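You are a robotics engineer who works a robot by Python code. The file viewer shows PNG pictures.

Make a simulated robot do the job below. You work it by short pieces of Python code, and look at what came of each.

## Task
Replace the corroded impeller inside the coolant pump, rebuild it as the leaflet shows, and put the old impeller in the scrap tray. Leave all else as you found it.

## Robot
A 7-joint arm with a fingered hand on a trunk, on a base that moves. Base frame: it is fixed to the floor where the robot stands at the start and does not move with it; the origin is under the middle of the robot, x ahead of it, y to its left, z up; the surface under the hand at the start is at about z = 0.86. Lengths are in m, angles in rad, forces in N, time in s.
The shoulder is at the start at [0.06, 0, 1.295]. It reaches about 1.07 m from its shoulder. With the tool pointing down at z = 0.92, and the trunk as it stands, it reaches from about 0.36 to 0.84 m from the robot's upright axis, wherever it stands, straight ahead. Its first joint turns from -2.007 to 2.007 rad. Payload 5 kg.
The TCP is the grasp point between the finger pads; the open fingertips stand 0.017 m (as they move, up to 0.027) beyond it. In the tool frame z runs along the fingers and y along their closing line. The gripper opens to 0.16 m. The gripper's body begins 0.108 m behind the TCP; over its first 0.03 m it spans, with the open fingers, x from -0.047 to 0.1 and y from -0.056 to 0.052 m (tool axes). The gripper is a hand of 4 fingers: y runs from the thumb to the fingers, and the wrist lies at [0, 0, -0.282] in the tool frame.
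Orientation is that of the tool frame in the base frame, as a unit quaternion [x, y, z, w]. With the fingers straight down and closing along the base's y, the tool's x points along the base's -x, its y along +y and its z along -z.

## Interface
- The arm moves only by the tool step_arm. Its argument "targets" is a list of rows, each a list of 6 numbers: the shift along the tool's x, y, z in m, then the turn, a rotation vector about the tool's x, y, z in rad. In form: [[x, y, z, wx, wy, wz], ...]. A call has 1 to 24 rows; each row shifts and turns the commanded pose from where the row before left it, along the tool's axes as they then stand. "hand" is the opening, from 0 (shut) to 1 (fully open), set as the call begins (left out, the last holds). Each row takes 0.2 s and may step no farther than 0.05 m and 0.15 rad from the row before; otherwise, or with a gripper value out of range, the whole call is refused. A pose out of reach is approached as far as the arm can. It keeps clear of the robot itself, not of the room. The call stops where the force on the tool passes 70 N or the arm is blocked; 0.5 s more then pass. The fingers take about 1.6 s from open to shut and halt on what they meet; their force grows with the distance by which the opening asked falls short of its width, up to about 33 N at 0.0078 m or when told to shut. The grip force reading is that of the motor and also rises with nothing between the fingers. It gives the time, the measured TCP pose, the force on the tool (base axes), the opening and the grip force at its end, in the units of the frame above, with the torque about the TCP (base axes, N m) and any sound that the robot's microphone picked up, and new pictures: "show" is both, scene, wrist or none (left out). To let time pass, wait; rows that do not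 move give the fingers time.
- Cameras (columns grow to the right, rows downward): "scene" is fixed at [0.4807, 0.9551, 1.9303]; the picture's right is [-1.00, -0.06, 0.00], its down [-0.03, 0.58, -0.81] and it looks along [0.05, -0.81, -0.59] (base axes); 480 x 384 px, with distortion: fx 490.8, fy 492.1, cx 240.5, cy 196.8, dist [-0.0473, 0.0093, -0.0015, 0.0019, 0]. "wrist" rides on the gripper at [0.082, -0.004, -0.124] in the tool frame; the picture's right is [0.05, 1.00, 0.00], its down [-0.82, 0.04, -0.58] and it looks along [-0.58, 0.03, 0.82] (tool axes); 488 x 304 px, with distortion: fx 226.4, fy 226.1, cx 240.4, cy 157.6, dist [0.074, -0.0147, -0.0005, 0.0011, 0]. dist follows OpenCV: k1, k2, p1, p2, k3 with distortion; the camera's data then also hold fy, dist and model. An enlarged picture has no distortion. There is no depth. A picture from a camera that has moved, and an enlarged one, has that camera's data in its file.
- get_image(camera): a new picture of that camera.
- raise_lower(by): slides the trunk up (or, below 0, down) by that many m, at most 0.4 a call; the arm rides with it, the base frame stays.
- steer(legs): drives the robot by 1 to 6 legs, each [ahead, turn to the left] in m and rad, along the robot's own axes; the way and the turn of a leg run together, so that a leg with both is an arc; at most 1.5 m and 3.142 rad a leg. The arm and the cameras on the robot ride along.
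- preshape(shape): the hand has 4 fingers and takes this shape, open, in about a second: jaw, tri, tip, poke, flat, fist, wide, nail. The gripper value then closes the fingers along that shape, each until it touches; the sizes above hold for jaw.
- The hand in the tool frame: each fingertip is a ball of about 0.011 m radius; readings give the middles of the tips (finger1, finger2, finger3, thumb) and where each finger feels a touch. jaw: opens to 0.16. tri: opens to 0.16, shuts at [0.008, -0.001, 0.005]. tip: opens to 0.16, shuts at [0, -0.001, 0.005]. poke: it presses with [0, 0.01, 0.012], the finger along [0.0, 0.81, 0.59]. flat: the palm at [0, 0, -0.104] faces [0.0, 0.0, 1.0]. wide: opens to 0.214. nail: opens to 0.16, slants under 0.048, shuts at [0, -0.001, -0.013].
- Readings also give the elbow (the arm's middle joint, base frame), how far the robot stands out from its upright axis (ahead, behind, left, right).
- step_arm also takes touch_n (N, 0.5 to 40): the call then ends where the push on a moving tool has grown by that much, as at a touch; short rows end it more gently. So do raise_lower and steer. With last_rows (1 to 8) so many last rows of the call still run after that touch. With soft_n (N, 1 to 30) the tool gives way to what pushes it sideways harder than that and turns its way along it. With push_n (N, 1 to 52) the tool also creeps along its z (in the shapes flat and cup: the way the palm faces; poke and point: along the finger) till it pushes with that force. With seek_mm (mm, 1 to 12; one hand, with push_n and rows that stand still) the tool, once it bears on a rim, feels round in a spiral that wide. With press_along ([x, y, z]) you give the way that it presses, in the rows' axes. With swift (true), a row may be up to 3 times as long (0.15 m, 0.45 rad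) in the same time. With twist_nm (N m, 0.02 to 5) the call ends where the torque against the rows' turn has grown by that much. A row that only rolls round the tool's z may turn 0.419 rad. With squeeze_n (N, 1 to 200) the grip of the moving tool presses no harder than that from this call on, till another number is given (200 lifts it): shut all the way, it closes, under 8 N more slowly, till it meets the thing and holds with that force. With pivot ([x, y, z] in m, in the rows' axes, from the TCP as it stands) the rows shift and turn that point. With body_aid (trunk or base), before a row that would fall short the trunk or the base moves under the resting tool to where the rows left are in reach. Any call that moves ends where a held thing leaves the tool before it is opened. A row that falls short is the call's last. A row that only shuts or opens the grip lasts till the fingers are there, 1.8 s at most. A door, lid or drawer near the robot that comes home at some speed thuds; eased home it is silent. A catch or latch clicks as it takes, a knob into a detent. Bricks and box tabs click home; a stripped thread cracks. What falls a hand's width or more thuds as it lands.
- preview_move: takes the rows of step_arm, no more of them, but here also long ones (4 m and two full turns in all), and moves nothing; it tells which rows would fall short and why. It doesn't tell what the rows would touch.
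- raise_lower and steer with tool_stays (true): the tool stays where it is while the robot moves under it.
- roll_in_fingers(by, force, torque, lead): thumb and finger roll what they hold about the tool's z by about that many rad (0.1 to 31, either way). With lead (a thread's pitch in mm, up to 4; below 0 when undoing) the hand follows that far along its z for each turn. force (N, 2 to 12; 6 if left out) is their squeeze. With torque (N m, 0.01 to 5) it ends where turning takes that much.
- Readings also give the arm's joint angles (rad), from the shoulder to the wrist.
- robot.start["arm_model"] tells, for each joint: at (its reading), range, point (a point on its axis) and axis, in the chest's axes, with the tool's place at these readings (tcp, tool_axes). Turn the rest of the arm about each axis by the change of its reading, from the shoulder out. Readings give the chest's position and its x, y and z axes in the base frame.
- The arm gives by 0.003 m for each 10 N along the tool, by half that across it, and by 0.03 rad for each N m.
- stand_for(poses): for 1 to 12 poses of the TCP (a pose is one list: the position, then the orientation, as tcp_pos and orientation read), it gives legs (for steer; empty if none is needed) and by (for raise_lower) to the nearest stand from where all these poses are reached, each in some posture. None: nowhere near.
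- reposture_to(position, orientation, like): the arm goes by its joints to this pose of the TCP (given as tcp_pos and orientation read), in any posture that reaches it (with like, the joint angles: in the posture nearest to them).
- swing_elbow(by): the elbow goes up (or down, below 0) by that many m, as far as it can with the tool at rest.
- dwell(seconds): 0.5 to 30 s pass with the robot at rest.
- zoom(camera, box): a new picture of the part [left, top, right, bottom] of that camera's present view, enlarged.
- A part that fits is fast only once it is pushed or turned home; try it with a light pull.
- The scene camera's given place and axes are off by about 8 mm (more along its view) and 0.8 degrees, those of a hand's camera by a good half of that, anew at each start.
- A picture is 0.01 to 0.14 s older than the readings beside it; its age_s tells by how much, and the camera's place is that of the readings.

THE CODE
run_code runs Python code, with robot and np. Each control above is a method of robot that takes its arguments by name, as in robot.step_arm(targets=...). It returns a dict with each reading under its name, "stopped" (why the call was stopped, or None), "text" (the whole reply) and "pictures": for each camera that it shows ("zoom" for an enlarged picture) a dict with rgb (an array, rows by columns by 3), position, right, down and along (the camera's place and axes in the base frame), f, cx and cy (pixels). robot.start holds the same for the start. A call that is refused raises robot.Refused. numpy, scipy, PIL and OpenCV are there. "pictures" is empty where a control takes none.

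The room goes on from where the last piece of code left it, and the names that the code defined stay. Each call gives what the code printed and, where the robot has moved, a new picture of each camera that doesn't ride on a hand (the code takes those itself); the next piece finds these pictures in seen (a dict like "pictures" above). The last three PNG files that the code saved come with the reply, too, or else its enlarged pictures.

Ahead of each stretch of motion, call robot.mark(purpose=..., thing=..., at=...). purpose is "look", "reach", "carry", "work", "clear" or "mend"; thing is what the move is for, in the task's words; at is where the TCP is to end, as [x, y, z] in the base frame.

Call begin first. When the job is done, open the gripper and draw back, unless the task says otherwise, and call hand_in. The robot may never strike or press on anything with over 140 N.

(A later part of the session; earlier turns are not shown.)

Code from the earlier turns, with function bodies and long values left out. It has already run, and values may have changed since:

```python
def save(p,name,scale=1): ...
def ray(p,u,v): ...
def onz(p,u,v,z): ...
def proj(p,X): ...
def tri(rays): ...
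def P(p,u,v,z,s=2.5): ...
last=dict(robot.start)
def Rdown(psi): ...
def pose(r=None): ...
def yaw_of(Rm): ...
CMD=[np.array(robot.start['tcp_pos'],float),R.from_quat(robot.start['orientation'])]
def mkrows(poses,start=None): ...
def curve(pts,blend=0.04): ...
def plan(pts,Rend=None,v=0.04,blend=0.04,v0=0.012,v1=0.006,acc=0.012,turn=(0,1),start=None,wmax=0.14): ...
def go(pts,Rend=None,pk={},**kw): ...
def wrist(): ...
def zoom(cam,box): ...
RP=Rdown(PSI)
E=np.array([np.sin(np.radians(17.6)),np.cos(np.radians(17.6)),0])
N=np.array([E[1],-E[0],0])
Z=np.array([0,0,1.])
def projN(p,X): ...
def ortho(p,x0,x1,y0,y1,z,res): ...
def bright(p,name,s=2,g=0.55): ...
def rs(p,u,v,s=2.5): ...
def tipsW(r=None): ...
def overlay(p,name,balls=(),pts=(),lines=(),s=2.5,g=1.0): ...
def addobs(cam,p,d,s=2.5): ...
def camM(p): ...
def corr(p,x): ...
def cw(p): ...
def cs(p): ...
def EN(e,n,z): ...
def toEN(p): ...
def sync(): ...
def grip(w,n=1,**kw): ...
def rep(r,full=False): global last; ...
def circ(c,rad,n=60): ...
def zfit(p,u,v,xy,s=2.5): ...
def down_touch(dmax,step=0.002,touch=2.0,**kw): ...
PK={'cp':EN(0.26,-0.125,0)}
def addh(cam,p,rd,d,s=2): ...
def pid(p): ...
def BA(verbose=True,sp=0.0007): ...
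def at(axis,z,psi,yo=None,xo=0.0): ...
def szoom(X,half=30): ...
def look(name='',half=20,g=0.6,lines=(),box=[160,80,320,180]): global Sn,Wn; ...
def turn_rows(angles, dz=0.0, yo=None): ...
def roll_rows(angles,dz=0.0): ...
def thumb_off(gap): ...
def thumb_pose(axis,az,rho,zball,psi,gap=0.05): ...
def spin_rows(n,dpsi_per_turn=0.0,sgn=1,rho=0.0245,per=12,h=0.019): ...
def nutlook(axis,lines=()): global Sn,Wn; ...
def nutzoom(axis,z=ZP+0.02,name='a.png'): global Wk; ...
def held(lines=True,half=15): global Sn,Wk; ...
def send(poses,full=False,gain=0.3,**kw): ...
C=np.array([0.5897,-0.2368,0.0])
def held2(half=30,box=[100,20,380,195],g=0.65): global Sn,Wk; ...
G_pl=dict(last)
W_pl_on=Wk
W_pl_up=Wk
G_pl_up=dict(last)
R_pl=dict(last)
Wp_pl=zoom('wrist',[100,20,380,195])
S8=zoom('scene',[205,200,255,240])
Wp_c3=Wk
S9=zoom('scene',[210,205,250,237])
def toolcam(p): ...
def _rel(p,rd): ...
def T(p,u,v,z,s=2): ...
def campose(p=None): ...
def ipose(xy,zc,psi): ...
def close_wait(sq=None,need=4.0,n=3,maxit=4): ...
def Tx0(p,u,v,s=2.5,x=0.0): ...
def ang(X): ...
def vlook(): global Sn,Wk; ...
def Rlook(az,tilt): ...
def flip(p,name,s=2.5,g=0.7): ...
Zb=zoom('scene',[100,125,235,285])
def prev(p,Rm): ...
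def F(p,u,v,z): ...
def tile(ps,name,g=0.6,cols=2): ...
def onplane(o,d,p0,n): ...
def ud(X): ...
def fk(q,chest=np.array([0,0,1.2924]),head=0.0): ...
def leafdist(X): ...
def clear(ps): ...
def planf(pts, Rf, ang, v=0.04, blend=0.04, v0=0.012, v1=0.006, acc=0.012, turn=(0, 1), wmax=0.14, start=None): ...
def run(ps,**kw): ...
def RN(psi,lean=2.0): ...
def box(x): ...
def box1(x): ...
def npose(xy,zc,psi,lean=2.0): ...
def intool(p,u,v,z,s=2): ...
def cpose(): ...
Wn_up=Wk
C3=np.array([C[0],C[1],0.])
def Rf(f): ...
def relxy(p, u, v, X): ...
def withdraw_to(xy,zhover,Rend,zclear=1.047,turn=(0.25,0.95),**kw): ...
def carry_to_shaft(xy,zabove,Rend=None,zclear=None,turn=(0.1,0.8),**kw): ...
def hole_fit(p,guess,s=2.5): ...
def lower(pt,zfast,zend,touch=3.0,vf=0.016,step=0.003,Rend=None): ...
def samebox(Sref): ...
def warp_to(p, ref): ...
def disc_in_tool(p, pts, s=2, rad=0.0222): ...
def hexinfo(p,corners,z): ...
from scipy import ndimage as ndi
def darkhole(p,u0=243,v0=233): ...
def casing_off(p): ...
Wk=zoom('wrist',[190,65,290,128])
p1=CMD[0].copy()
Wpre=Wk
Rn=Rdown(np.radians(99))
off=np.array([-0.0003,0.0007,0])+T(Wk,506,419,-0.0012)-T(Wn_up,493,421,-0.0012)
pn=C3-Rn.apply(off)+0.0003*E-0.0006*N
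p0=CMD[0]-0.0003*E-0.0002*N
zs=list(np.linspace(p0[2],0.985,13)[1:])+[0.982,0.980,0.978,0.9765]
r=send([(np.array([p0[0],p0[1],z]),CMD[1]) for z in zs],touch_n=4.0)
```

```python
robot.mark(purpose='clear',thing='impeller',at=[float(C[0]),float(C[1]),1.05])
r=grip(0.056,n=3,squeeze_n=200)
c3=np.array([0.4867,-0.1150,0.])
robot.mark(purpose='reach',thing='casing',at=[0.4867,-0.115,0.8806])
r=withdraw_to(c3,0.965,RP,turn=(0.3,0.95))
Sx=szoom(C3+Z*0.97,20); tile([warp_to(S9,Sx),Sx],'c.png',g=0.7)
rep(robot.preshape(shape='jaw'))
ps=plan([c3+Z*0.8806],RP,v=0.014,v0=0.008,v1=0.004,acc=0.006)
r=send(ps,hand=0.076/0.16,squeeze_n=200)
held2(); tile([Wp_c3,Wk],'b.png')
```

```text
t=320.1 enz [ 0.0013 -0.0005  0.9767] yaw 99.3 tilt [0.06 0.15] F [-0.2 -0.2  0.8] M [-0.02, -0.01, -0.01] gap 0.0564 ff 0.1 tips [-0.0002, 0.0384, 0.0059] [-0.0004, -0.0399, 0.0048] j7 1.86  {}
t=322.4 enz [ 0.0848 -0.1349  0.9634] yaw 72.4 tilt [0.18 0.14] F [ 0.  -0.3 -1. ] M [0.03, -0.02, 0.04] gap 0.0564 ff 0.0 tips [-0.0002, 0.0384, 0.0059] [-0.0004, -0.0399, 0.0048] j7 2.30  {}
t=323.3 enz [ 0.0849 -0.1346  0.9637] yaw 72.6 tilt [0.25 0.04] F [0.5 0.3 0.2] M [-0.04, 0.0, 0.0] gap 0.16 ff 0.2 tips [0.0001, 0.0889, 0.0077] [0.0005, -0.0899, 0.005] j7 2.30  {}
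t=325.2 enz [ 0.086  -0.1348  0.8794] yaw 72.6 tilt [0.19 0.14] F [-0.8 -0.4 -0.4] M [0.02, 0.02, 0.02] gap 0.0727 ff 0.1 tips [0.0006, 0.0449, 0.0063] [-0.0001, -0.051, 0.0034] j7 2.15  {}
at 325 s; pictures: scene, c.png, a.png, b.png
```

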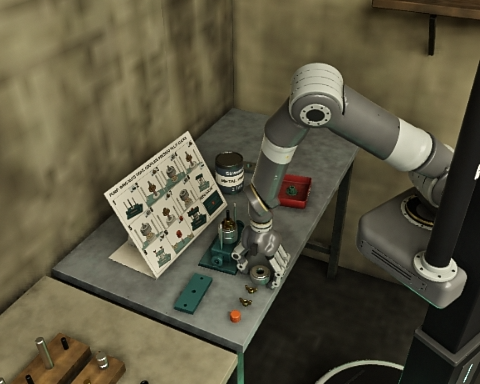

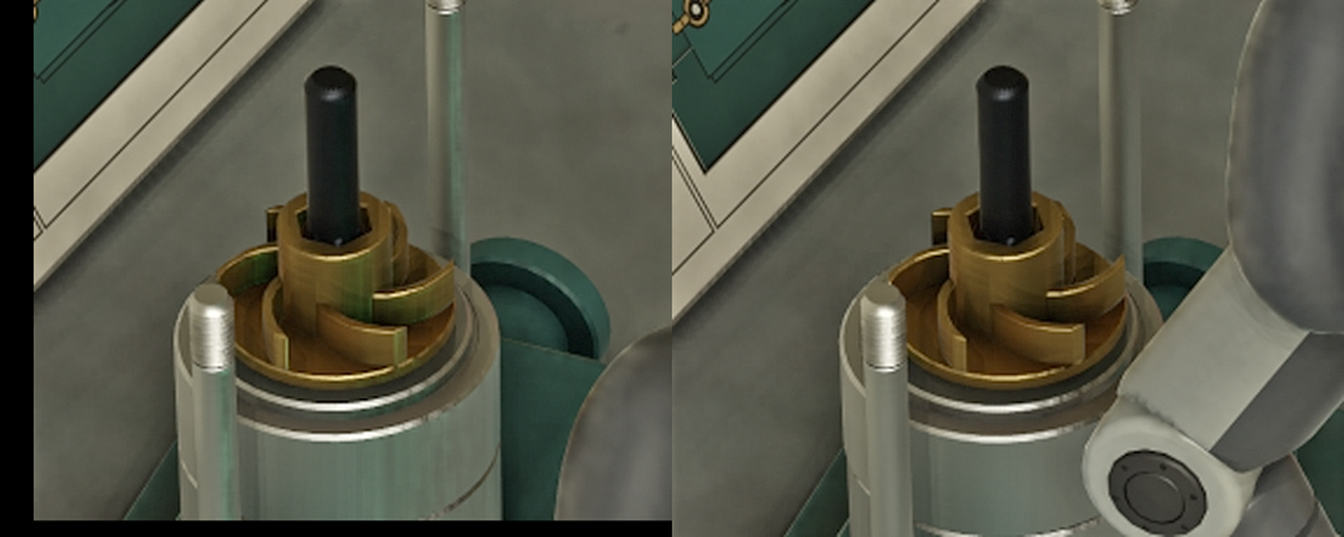

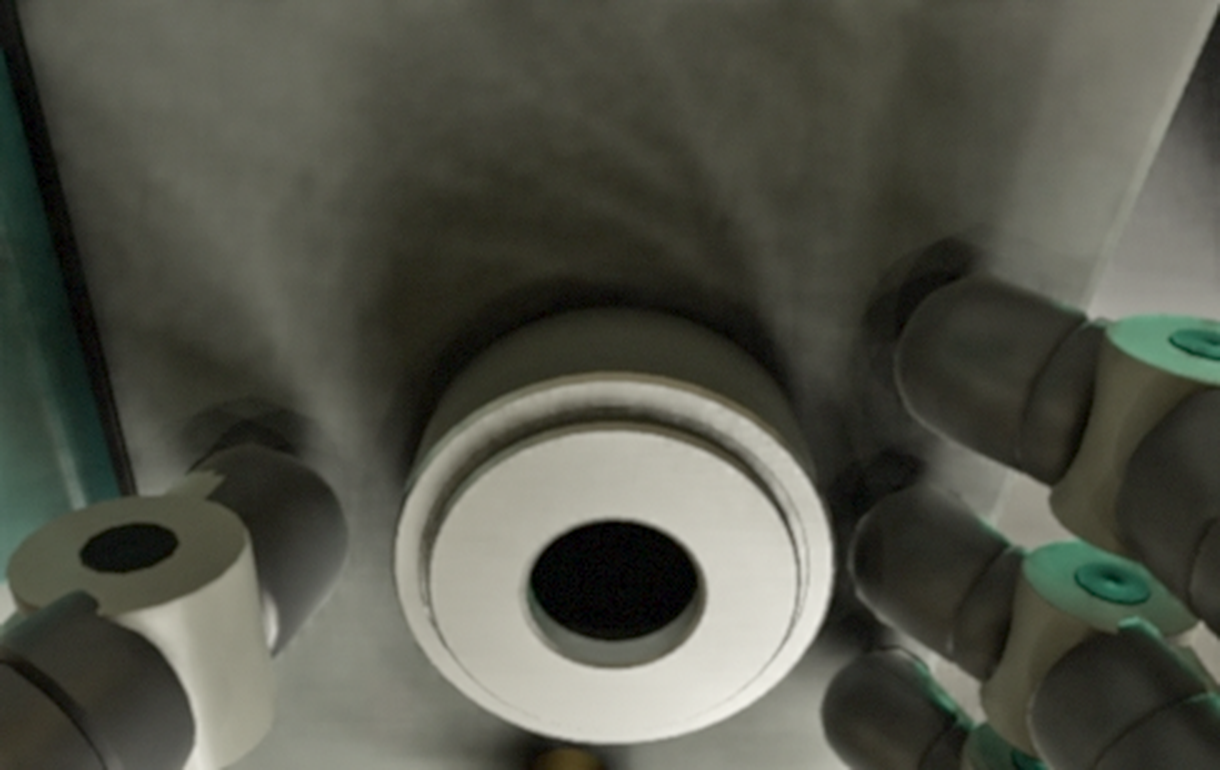

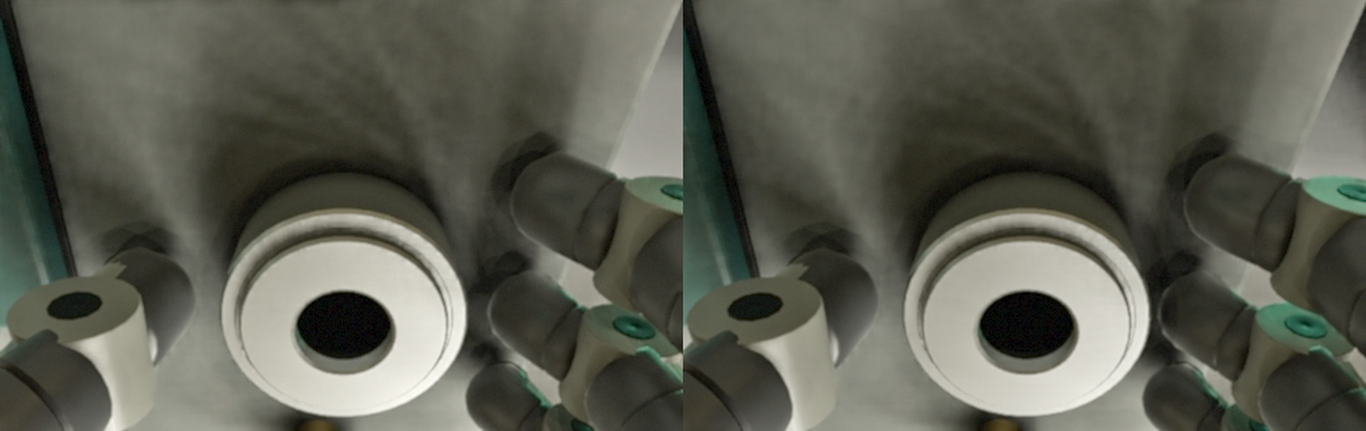

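```python
r=close_wait(14,need=11,n=5)
held2(); Wg_c3=Wk; off=casing_off(Wk); print(off)
pt=C3-RP.apply(off)-0.0004*N-0.0003*E; print(toEN(pt+Z))
robot.mark(purpose='carry',thing='casing',at=[float(pt[0]),float(pt[1]),0.977])
if np.linalg.norm(off)<0.005:
    p0=CMD[0].copy(); d=(pt-p0*[1,1,0]); d/=np.linalg.norm(d)
    r=go([p0+Z*0.09,pt-d*0.10+Z*1.058,pt+Z*1.058,pt+Z*1.03,pt+Z*0.989],RP,pk=dict(v=0.028,v0=0.006,blend=0.018,v1=0.005,acc=0.006))
held2()
```

```text
t=327.3 enz [ 0.0861 -0.1346  0.8793] yaw 72.6 tilt [0.25 0.04] F [-0.1 -0.2 -0.1] M [0.02, 0.01, -0.02] gap 0.0475 ff 13.6 tips [0.0002, 0.039, 0.0066] [-0.0007, -0.0405, 0.0044] j7 2.15  {'touch': [[0.0229, 0.0183, 0.0065], [0.0001, 0.03, 0.0059], [-0.0221, 0.0183, 0.0065], [0.0005, -0.0298, 0.0042]]}
hole 244.51111111111112 232.90071684587812 2790
[0.0023 0.0003 0.    ]
[ 0.002  -0.0001  1.    ]
t=330.9 enz [ 0.0014 -0.0005  0.989 ] yaw 72.6 tilt [0.19 0.14] F [-0.2  0.2 -1.5] M [0.04, 0.02, -0.01] gap 0.0455 ff 14.0 tips [0.0, 0.0377, 0.0064] [-0.0007, -0.0405, 0.0044] j7 2.24  {'touch': [[0.0232, 0.018, 0.0052], [0.0002, 0.0303, 0.0059], [-0.0228, 0.0181, 0.006], [0.0015, -0.0301, 0.0041]]}
at 331 s; pictures: scene, a.png, b.png
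```

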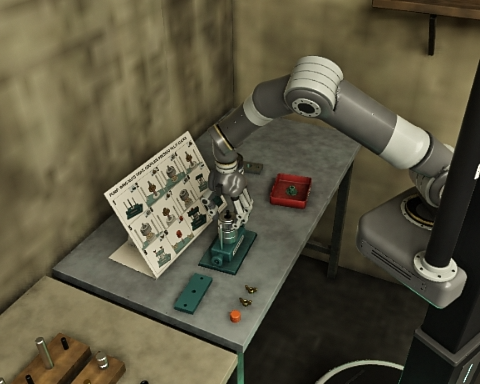

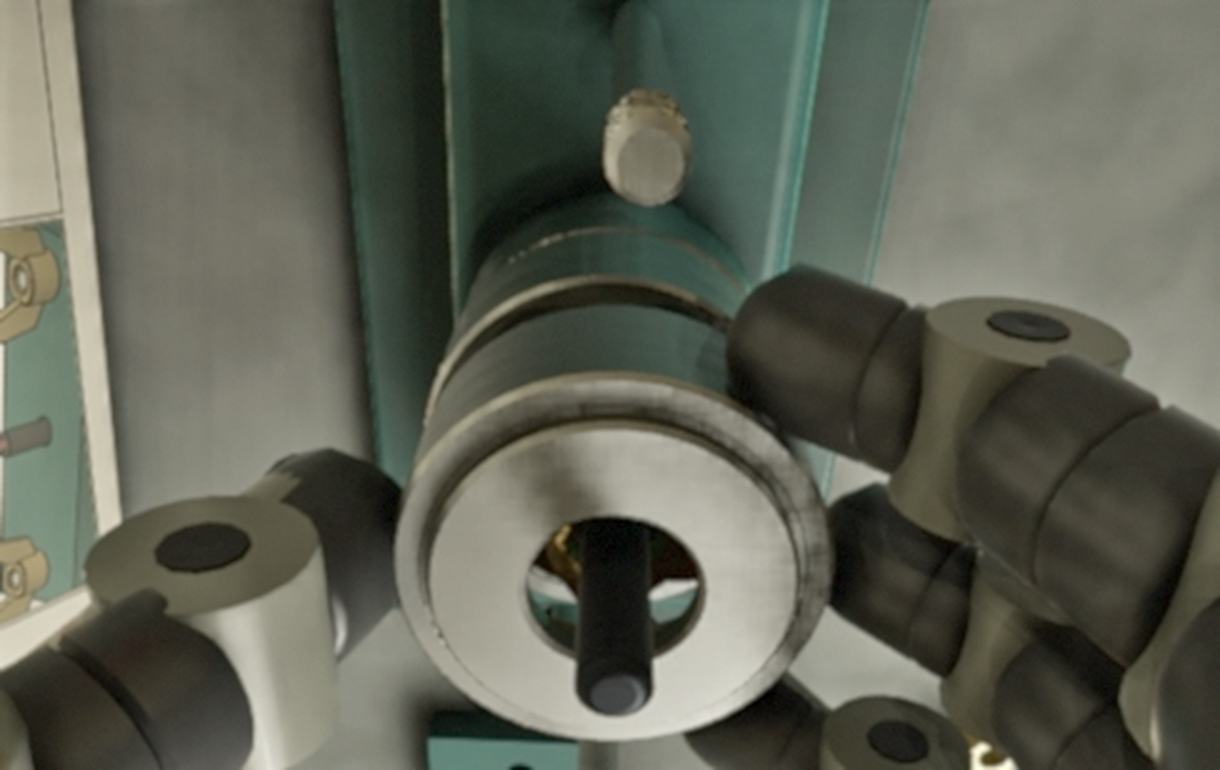

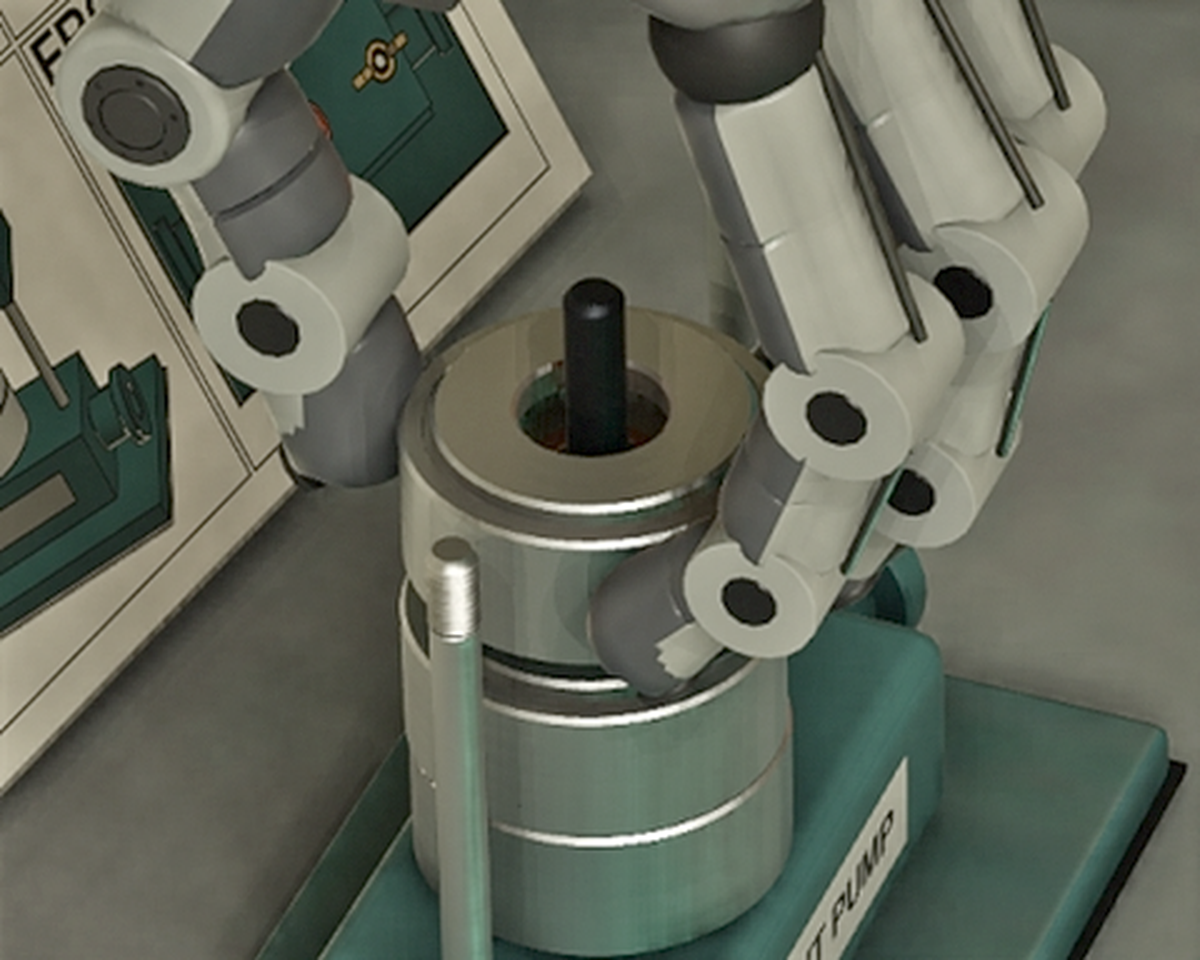

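```python
p0=CMD[0]-0.0002*N
r=send([(np.array([p0[0],p0[1],z]),CMD[1]) for z in (0.9855,0.982,0.9795,0.9775,0.976,0.9745)],touch_n=4.0)
print(r['ft_force'],toEN(pose(R_pl)[0]),toEN(pose(G_pl)[0]),toEN(pose(G_pl_up)[0]),toEN(campose(Wp_pl)[0]))
if pose()[0][2]<0.9795:
    robot.mark(purpose='clear',thing='casing',at=[float(C[0]),float(C[1]),1.05])
    r=grip(0.076,n=3,squeeze_n=200)
    pl=np.array([PK['pl'][0],PK['pl'][1],0.])
    robot.mark(purpose='reach',thing='plate',at=[float(pl[0]),float(pl[1]),0.879])
    p0=CMD[0]*[1,1,0]
    r=go([p0+Z*1.053,p0+E*0.11+N*0.01+Z*1.053,pl+Z*0.95,pl+Z*0.8835],RP,pk=dict(v=0.04,blend=0.02,v1=0.004))
Sx=szoom(C3+Z*0.98,20); tile([warp_to(S8,Sx),Sx],'c.png',g=0.7)
held2(); tile([Wp_pl,Wk,W_pl_on,W_pl_up],'b.png')
```

```text
t=332.6 enz [ 0.0036 -0.0002  0.9769] yaw 72.6 tilt [ 0.32 -0.05] F [-0.3  0.4 -0.6] M [0.02, 0.02, -0.01] gap 0.0455 ff 13.8 tips [0.0, 0.0377, 0.0064] [-0.0007, -0.0405, 0.0044] j7 2.23 STOP:stopped in row 6: the force on the tool changed by as much as was asked; the commanded pose now lies on the row's line, as far along as the tool got {'touch': [[0.0239, 0.0177, 0.0059], [0.0002, 0.0308, 0.0061], [-0.023, 0.0181, 0.0054], [0.001, -0.0299, 0.0049]], 'stopped in row 6': "the force on the tool changed by as much as was asked; the commanded pose now lies on the row's line, as far along as the tool got"}
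   >> stopped in row 6: the force on the tool changed by as much as was asked; the commanded pose now lies on the row's line, as far along as the tool got
[0.3, -0.4, -0.6] [0.2145 0.0212 0.8796] [0.     0.     1.0034] [-0.0004  0.0001  1.0454] [0.2145 0.0213 0.8787]
t=334.1 enz [ 0.0036 -0.0007  0.9766] yaw 72.6 tilt [0.25 0.04] F [-0.   0.2 -0. ] M [0.01, -0.01, -0.03] gap 0.0765 ff 0.1 tips [0.0001, 0.0485, 0.0059] [0.0002, -0.0512, 0.0045] j7 2.23  {}
t=336.9 enz [0.2126 0.0208 0.8845] yaw 72.4 tilt [-0.16  0.02] F [0.4 0.1 0. ] M [-0.02, 0.01, 0.0] gap 0.0764 ff 0.0 tips [0.0001, 0.0485, 0.0059] [0.0002, -0.0512, 0.0045] j7 2.61  {}
at 337 s; pictures: scene, c.png, a.png, b.png
```

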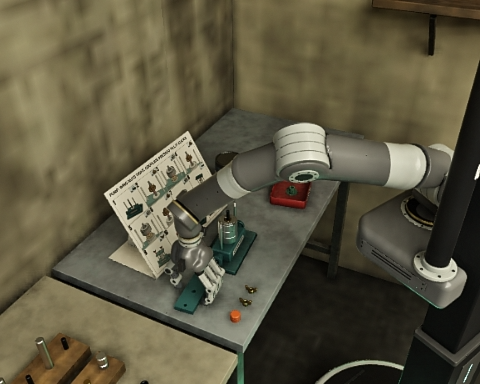

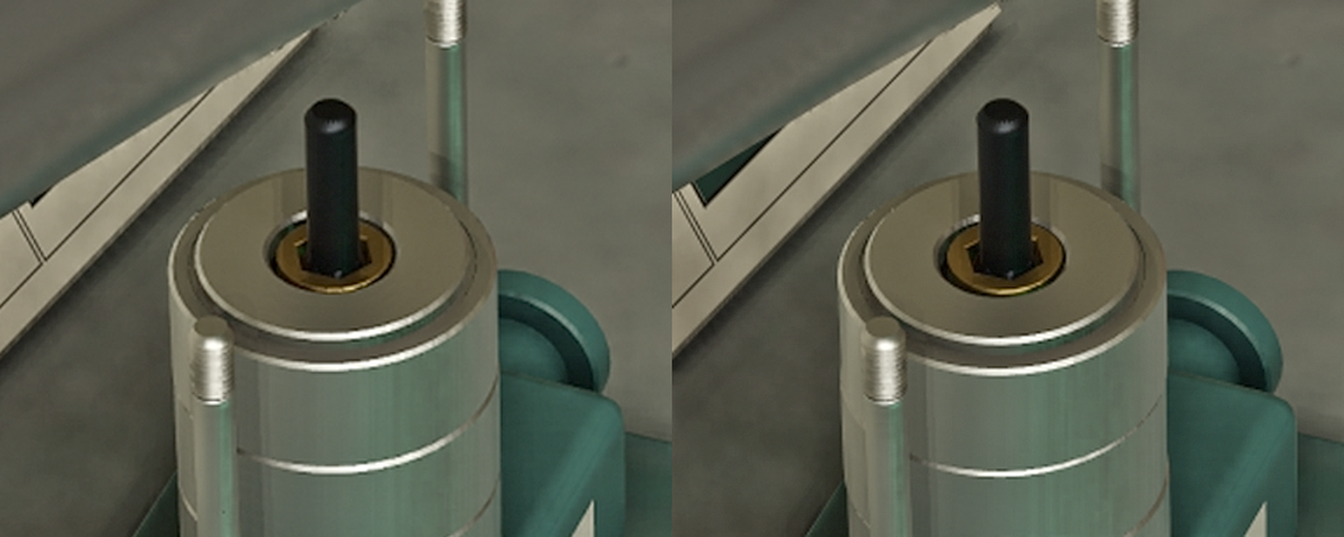

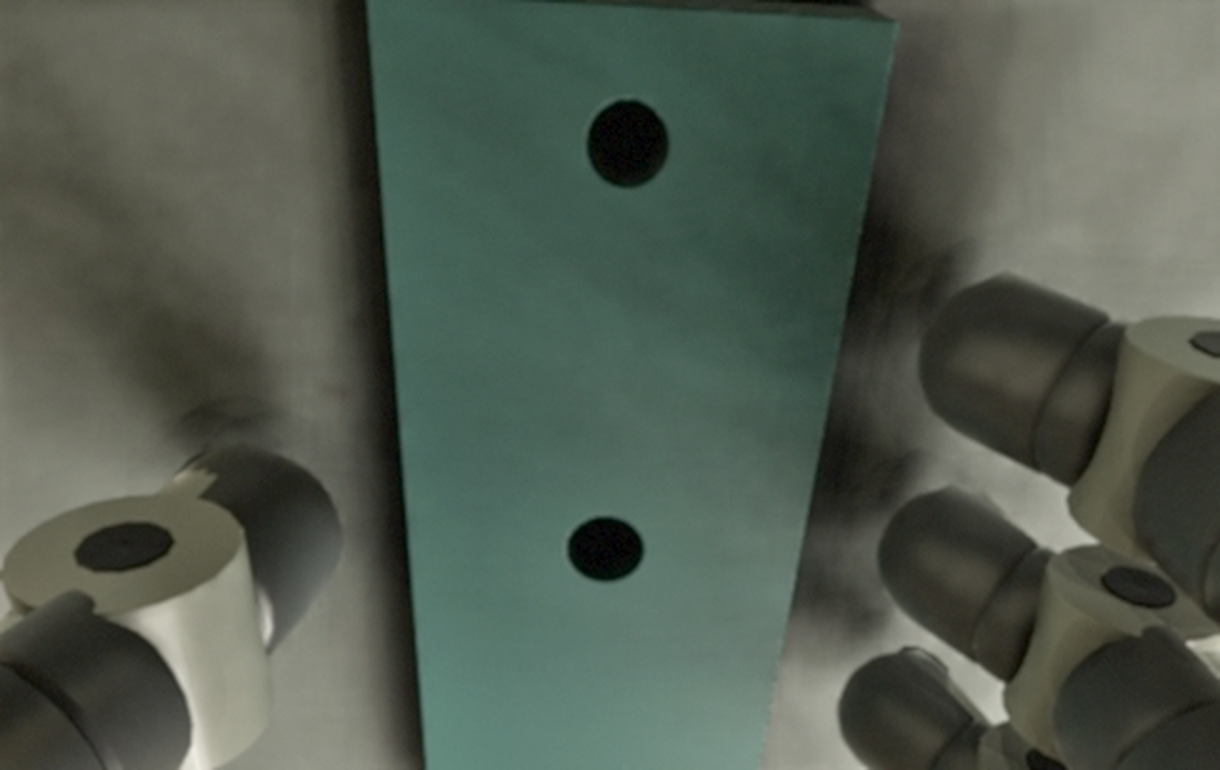

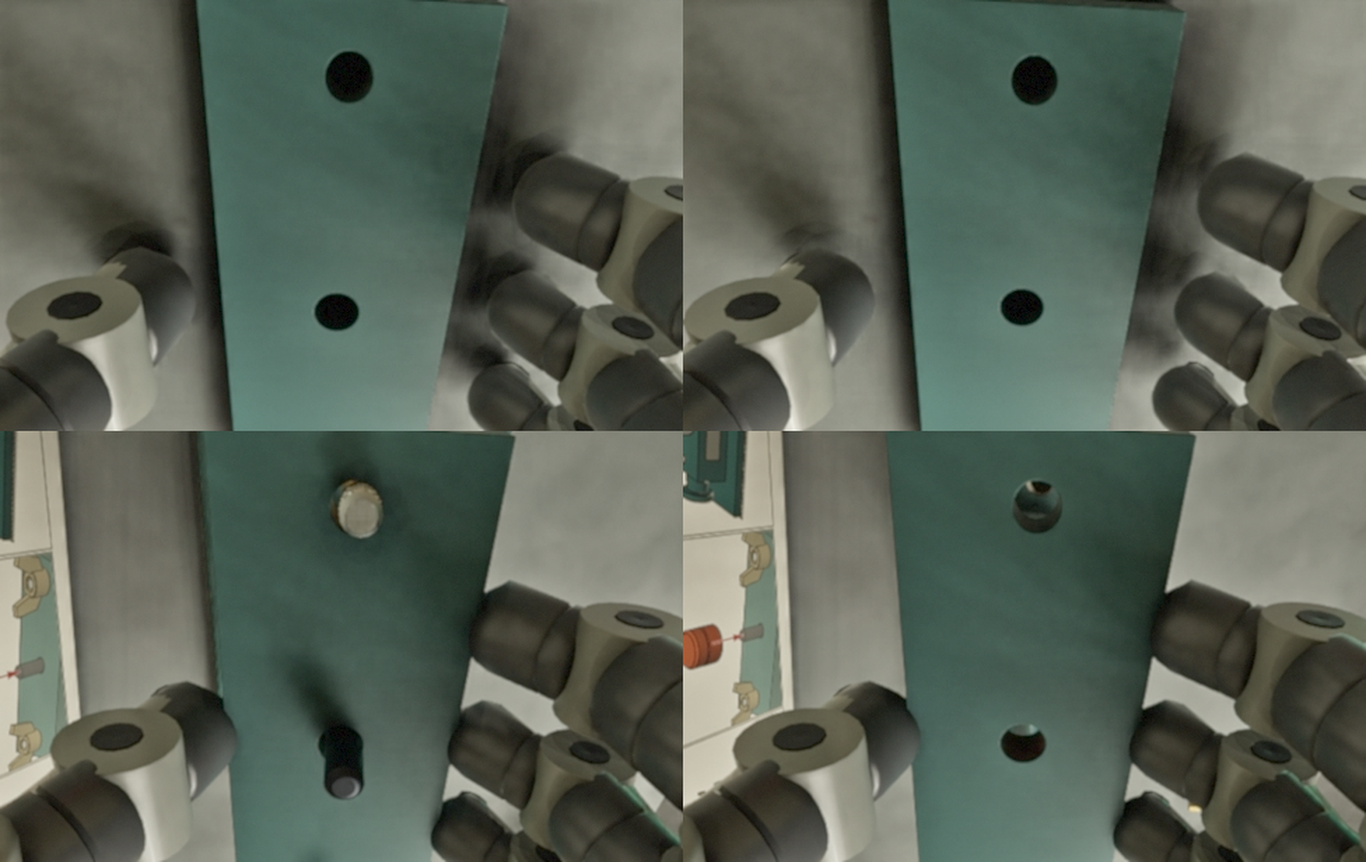

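```python
def blob(p,u0,v0,thr=0.45):
    g=ndi.gaussian_filter(p['rgb'].astype(float).mean(2),0.8); ring=np.median(g[max(0,v0-35):v0+35,u0-35:u0+35])
    lab,n=ndi.label(g<thr*ring); vv,uu=np.nonzero(lab==lab[v0,u0]); return uu.mean(),vv.mean(),len(uu)
def plate_holes(p,z):
    a=blob(p,250,56); b=blob(p,241,221); return T(p,a[0],a[1],z,1),T(p,b[0],b[1],z,1)
def plate_fit(p):
    zs=np.linspace(0.0,0.018,37); d=[np.linalg.norm(np.subtract(*plate_holes(p,z))) for z in zs]
    z=np.interp(0.0565,d,zs); a,b=plate_holes(p,z); return b,np.degrees(np.arctan2(a[1]-b[1],a[0]-b[0]))
print(plate_fit(Wp_pl),plate_fit(Wk))
b0,_=plate_fit(Wp_pl); b1,_=plate_fit(Wk)
dp=RP.apply(b1-b0); print(dp)
p1=CMD[0]+np.clip(dp,-0.003,0.003)*[1,1,0]
r=send([(np.array([p1[0],p1[1],z]),RP) for z in (0.881,0.8795,0.8787)],touch_n=2.0)
r=close_wait(20,need=16,n=5)
held2(); Wg_pl=Wk; print(plate_fit(Wk)); tile([W_pl_up,Wk],'b.png')
```

```text
(array([-0.001 , -0.0014,  0.006 ]), np.float64(0.21920762181224776)) (array([-0.0026, -0.0008,  0.0107]), np.float64(0.1662238811945519))
[-0.0001  0.0017 -0.0048]
t=338.3 enz [0.2151 0.0204 0.8792] yaw 72.4 tilt [-0.07  0.09] F [-0.1 -1.   0.2] M [0.01, 0.04, 0.02] gap 0.0764 ff 0.1 tips [0.0001, 0.0485, 0.0059] [0.0002, -0.0512, 0.0045] j7 2.61 STOP:stopped in row 3: the force on the tool changed by as much as was asked; the commanded pose now lies on the row's line, as far along as the tool got {'touch': [None, None, [-0.0305, 0.0498, 0.019], None], 'stopped in row 3': "the force on the tool changed by as much as was asked; the commanded pose now lies on the row's line, as far along as the tool got"}
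   >> stopped in row 3: the force on the tool changed by as much as was asked; the commanded pose now lies on the row's line, as far along as the tool got
t=340.3 enz [0.2153 0.0208 0.8792] yaw 72.4 tilt [-0.25 -0.04] F [-0.2  0.3  1. ] M [0.01, 0.07, -0.01] gap 0.0524 ff 19.8 tips [-0.0005, 0.0354, 0.0059] [-0.0004, -0.0399, 0.0035] j7 2.61  {'touch': [[0.0299, 0.028, 0.0066], [0.0002, 0.0278, 0.007], [-0.0296, 0.0276, 0.0065], [-0.0002, -0.0294, 0.0048]]}
(array([-0.0003, -0.0011,  0.0057]), np.float64(0.16428312404526493))
at 340 s; pictures: scene, a.png, b.png
```

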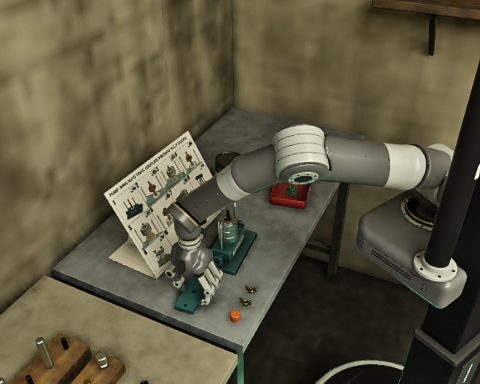

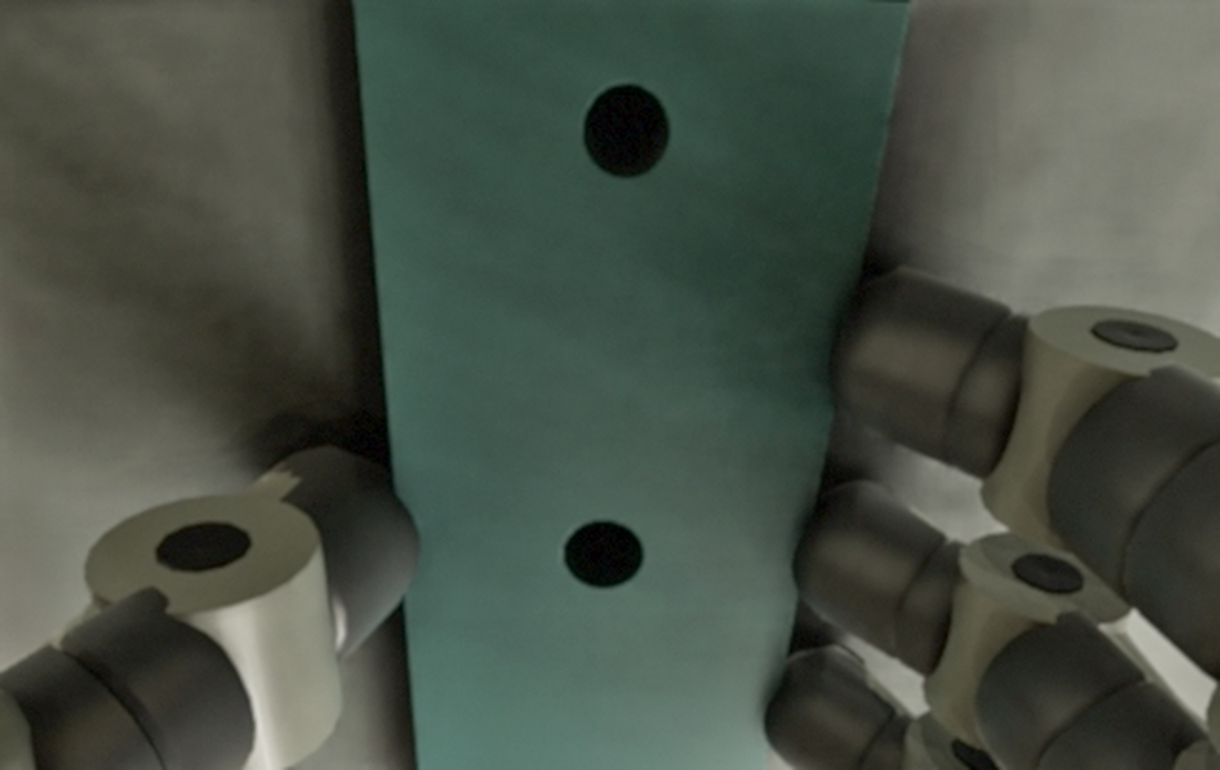

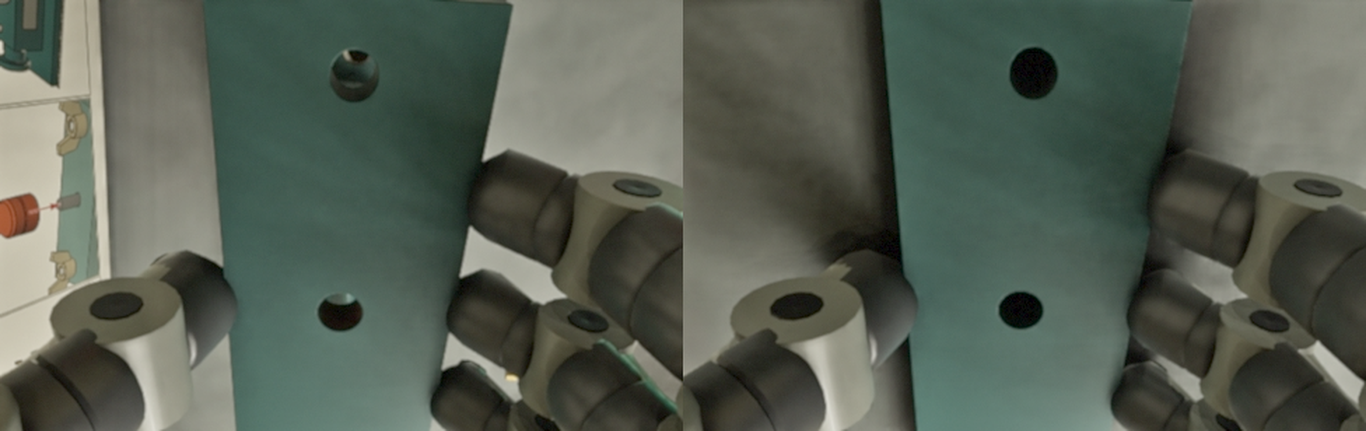

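```python
b,ya=plate_fit(Wg_pl); pt=C3-RP.apply([b[0],b[1],0]); print(toEN(pt+Z))
robot.mark(purpose='carry',thing='plate',at=[float(pt[0]),float(pt[1]),1.003])
p0=CMD[0].copy()
r=go([p0+Z*0.09,EN(0.17,0.015,1.048),pt+E*0.02+Z*1.048,pt+Z*1.040],RP,pk=dict(v=0.028,v0=0.005,blend=0.025,v1=0.004,acc=0.006))
held2(); Wu_pl=Wk; tile([W_pl_up,Wk],'c.png')
Wf_=wrist(); 
z1=zoom('wrist',[210,25,290,75]); bright(z1,'a.png',2,0.6)
```

```text
[-0.0003 -0.0011  1.    ]
t=343.0 enz [0.1173 0.0079 1.0504] yaw 72.5 tilt [-0.14  0.19] F [ 1.1 -0.4  0. ] M [-0.09, -0.01, 0.0] gap 0.0212 ff 0.0 tips [0.0001, 0.0215, 0.0055] [-0.0005, -0.0221, 0.0039] j7 2.46 STOP:stopped in row 12: the held thing left the tool; the commanded pose is now the measured one {'stopped in row 12': 'the held thing left the tool; the commanded pose is now the measured one'}
   >> stopped in row 12: the held thing left the tool; the commanded pose is now the measured one
at 344 s; pictures: scene, b.png, c.png, a.png
```

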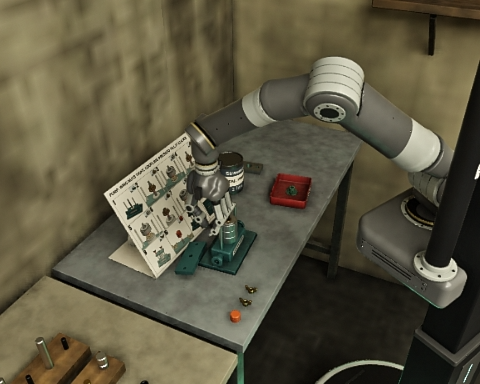

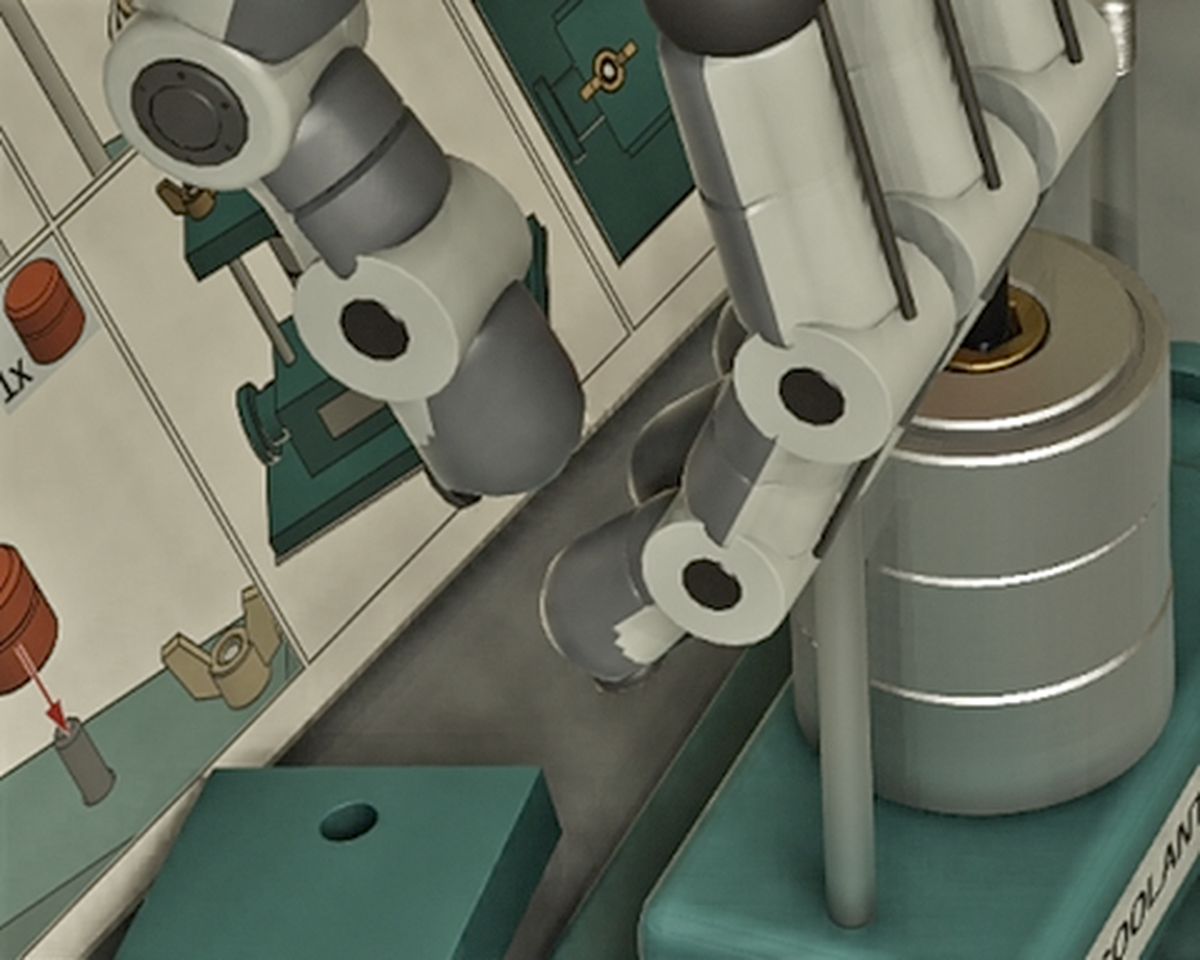

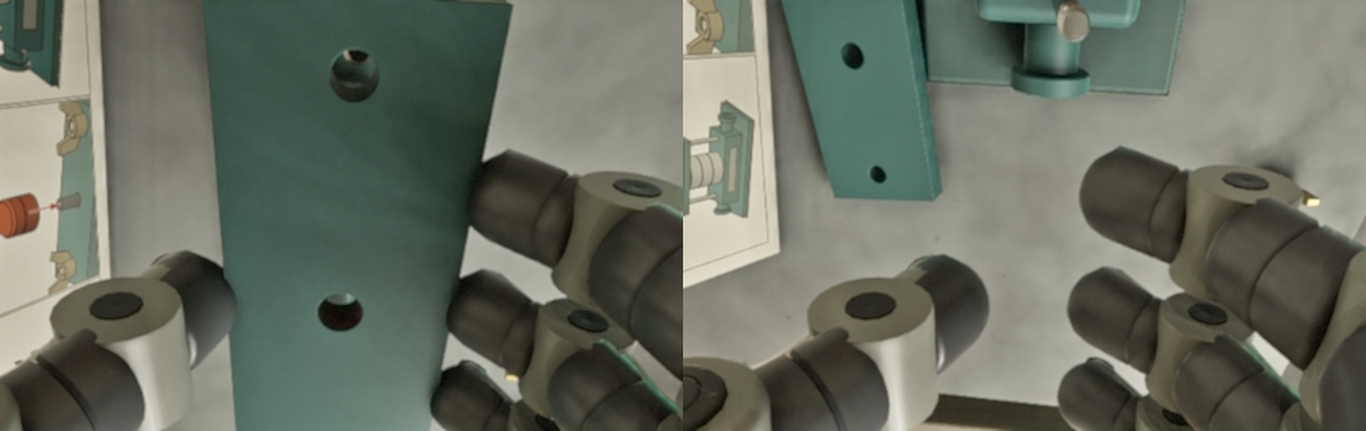

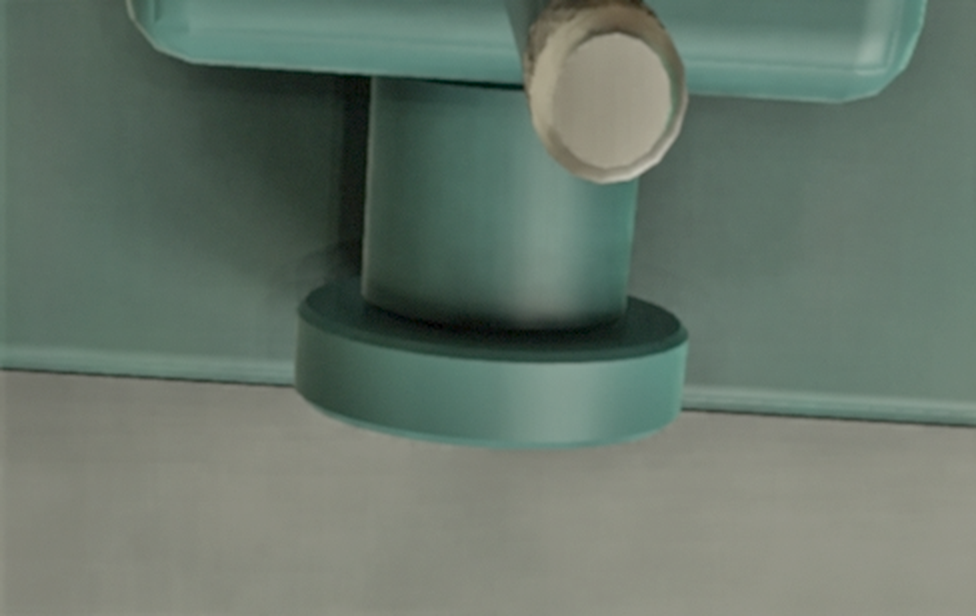

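```python
print(last['text'])
S=robot.get_image(camera='scene')['pictures']['scene']
Sp=zoom('scene',[160,222,250,294]); bright(Sp,'a.png',2.5,0.6)
Wp=zoom('wrist',[90,0,290,125]); bright(Wp,'b.png',2.5,0.6)
Sl=zoom('scene',[100,125,235,285]); tile([Zb,Sl],'c.png',g=0.7)
```

```text
clock: 343.0
tcp_pos: [0.6327, -0.1274, 1.0504]
orientation: [-0.591, 0.806, -0.002, 0.0]
ft_force: [0.0, 1.2, 0.0]
moment: [-0.09, -0.01, 0.0]
finger_gap: 0.0212
finger_force: 0.0
shape: jaw
fingertips: [[0.0297, 0.0217, 0.0066], [0.0001, 0.0215, 0.0055], [-0.0298, 0.0208, 0.0064], [-0.0005, -0.0221, 0.0039]]
joint angles: [-1.293, 0.81, -0.82, 1.71, 0.417, 1.103, 2.463]
elbow: [0.3523, 0.0635, 1.5383]
joints allow a turn about the tool's z of: [1.396, -6.283]
trunk travel left (down, up): [-0.901, 0.089]
robot x, y, heading: [0.0316, 0.0089, -0.874]
stands out: [0.568, 0.302, 0.428, 0.345]
chest position: [0.0319, 0.0157, 1.2917]
chest axes: [[0.6426, -0.7662, 0.0009], [0.7662, 0.6426, -0.0016], [0.0006, 0.0018, 1.0]]
stopped in row 12: the held thing left the tool; the commanded pose is now the measured one
at 344 s; pictures: a.png, b.png, c.png
```

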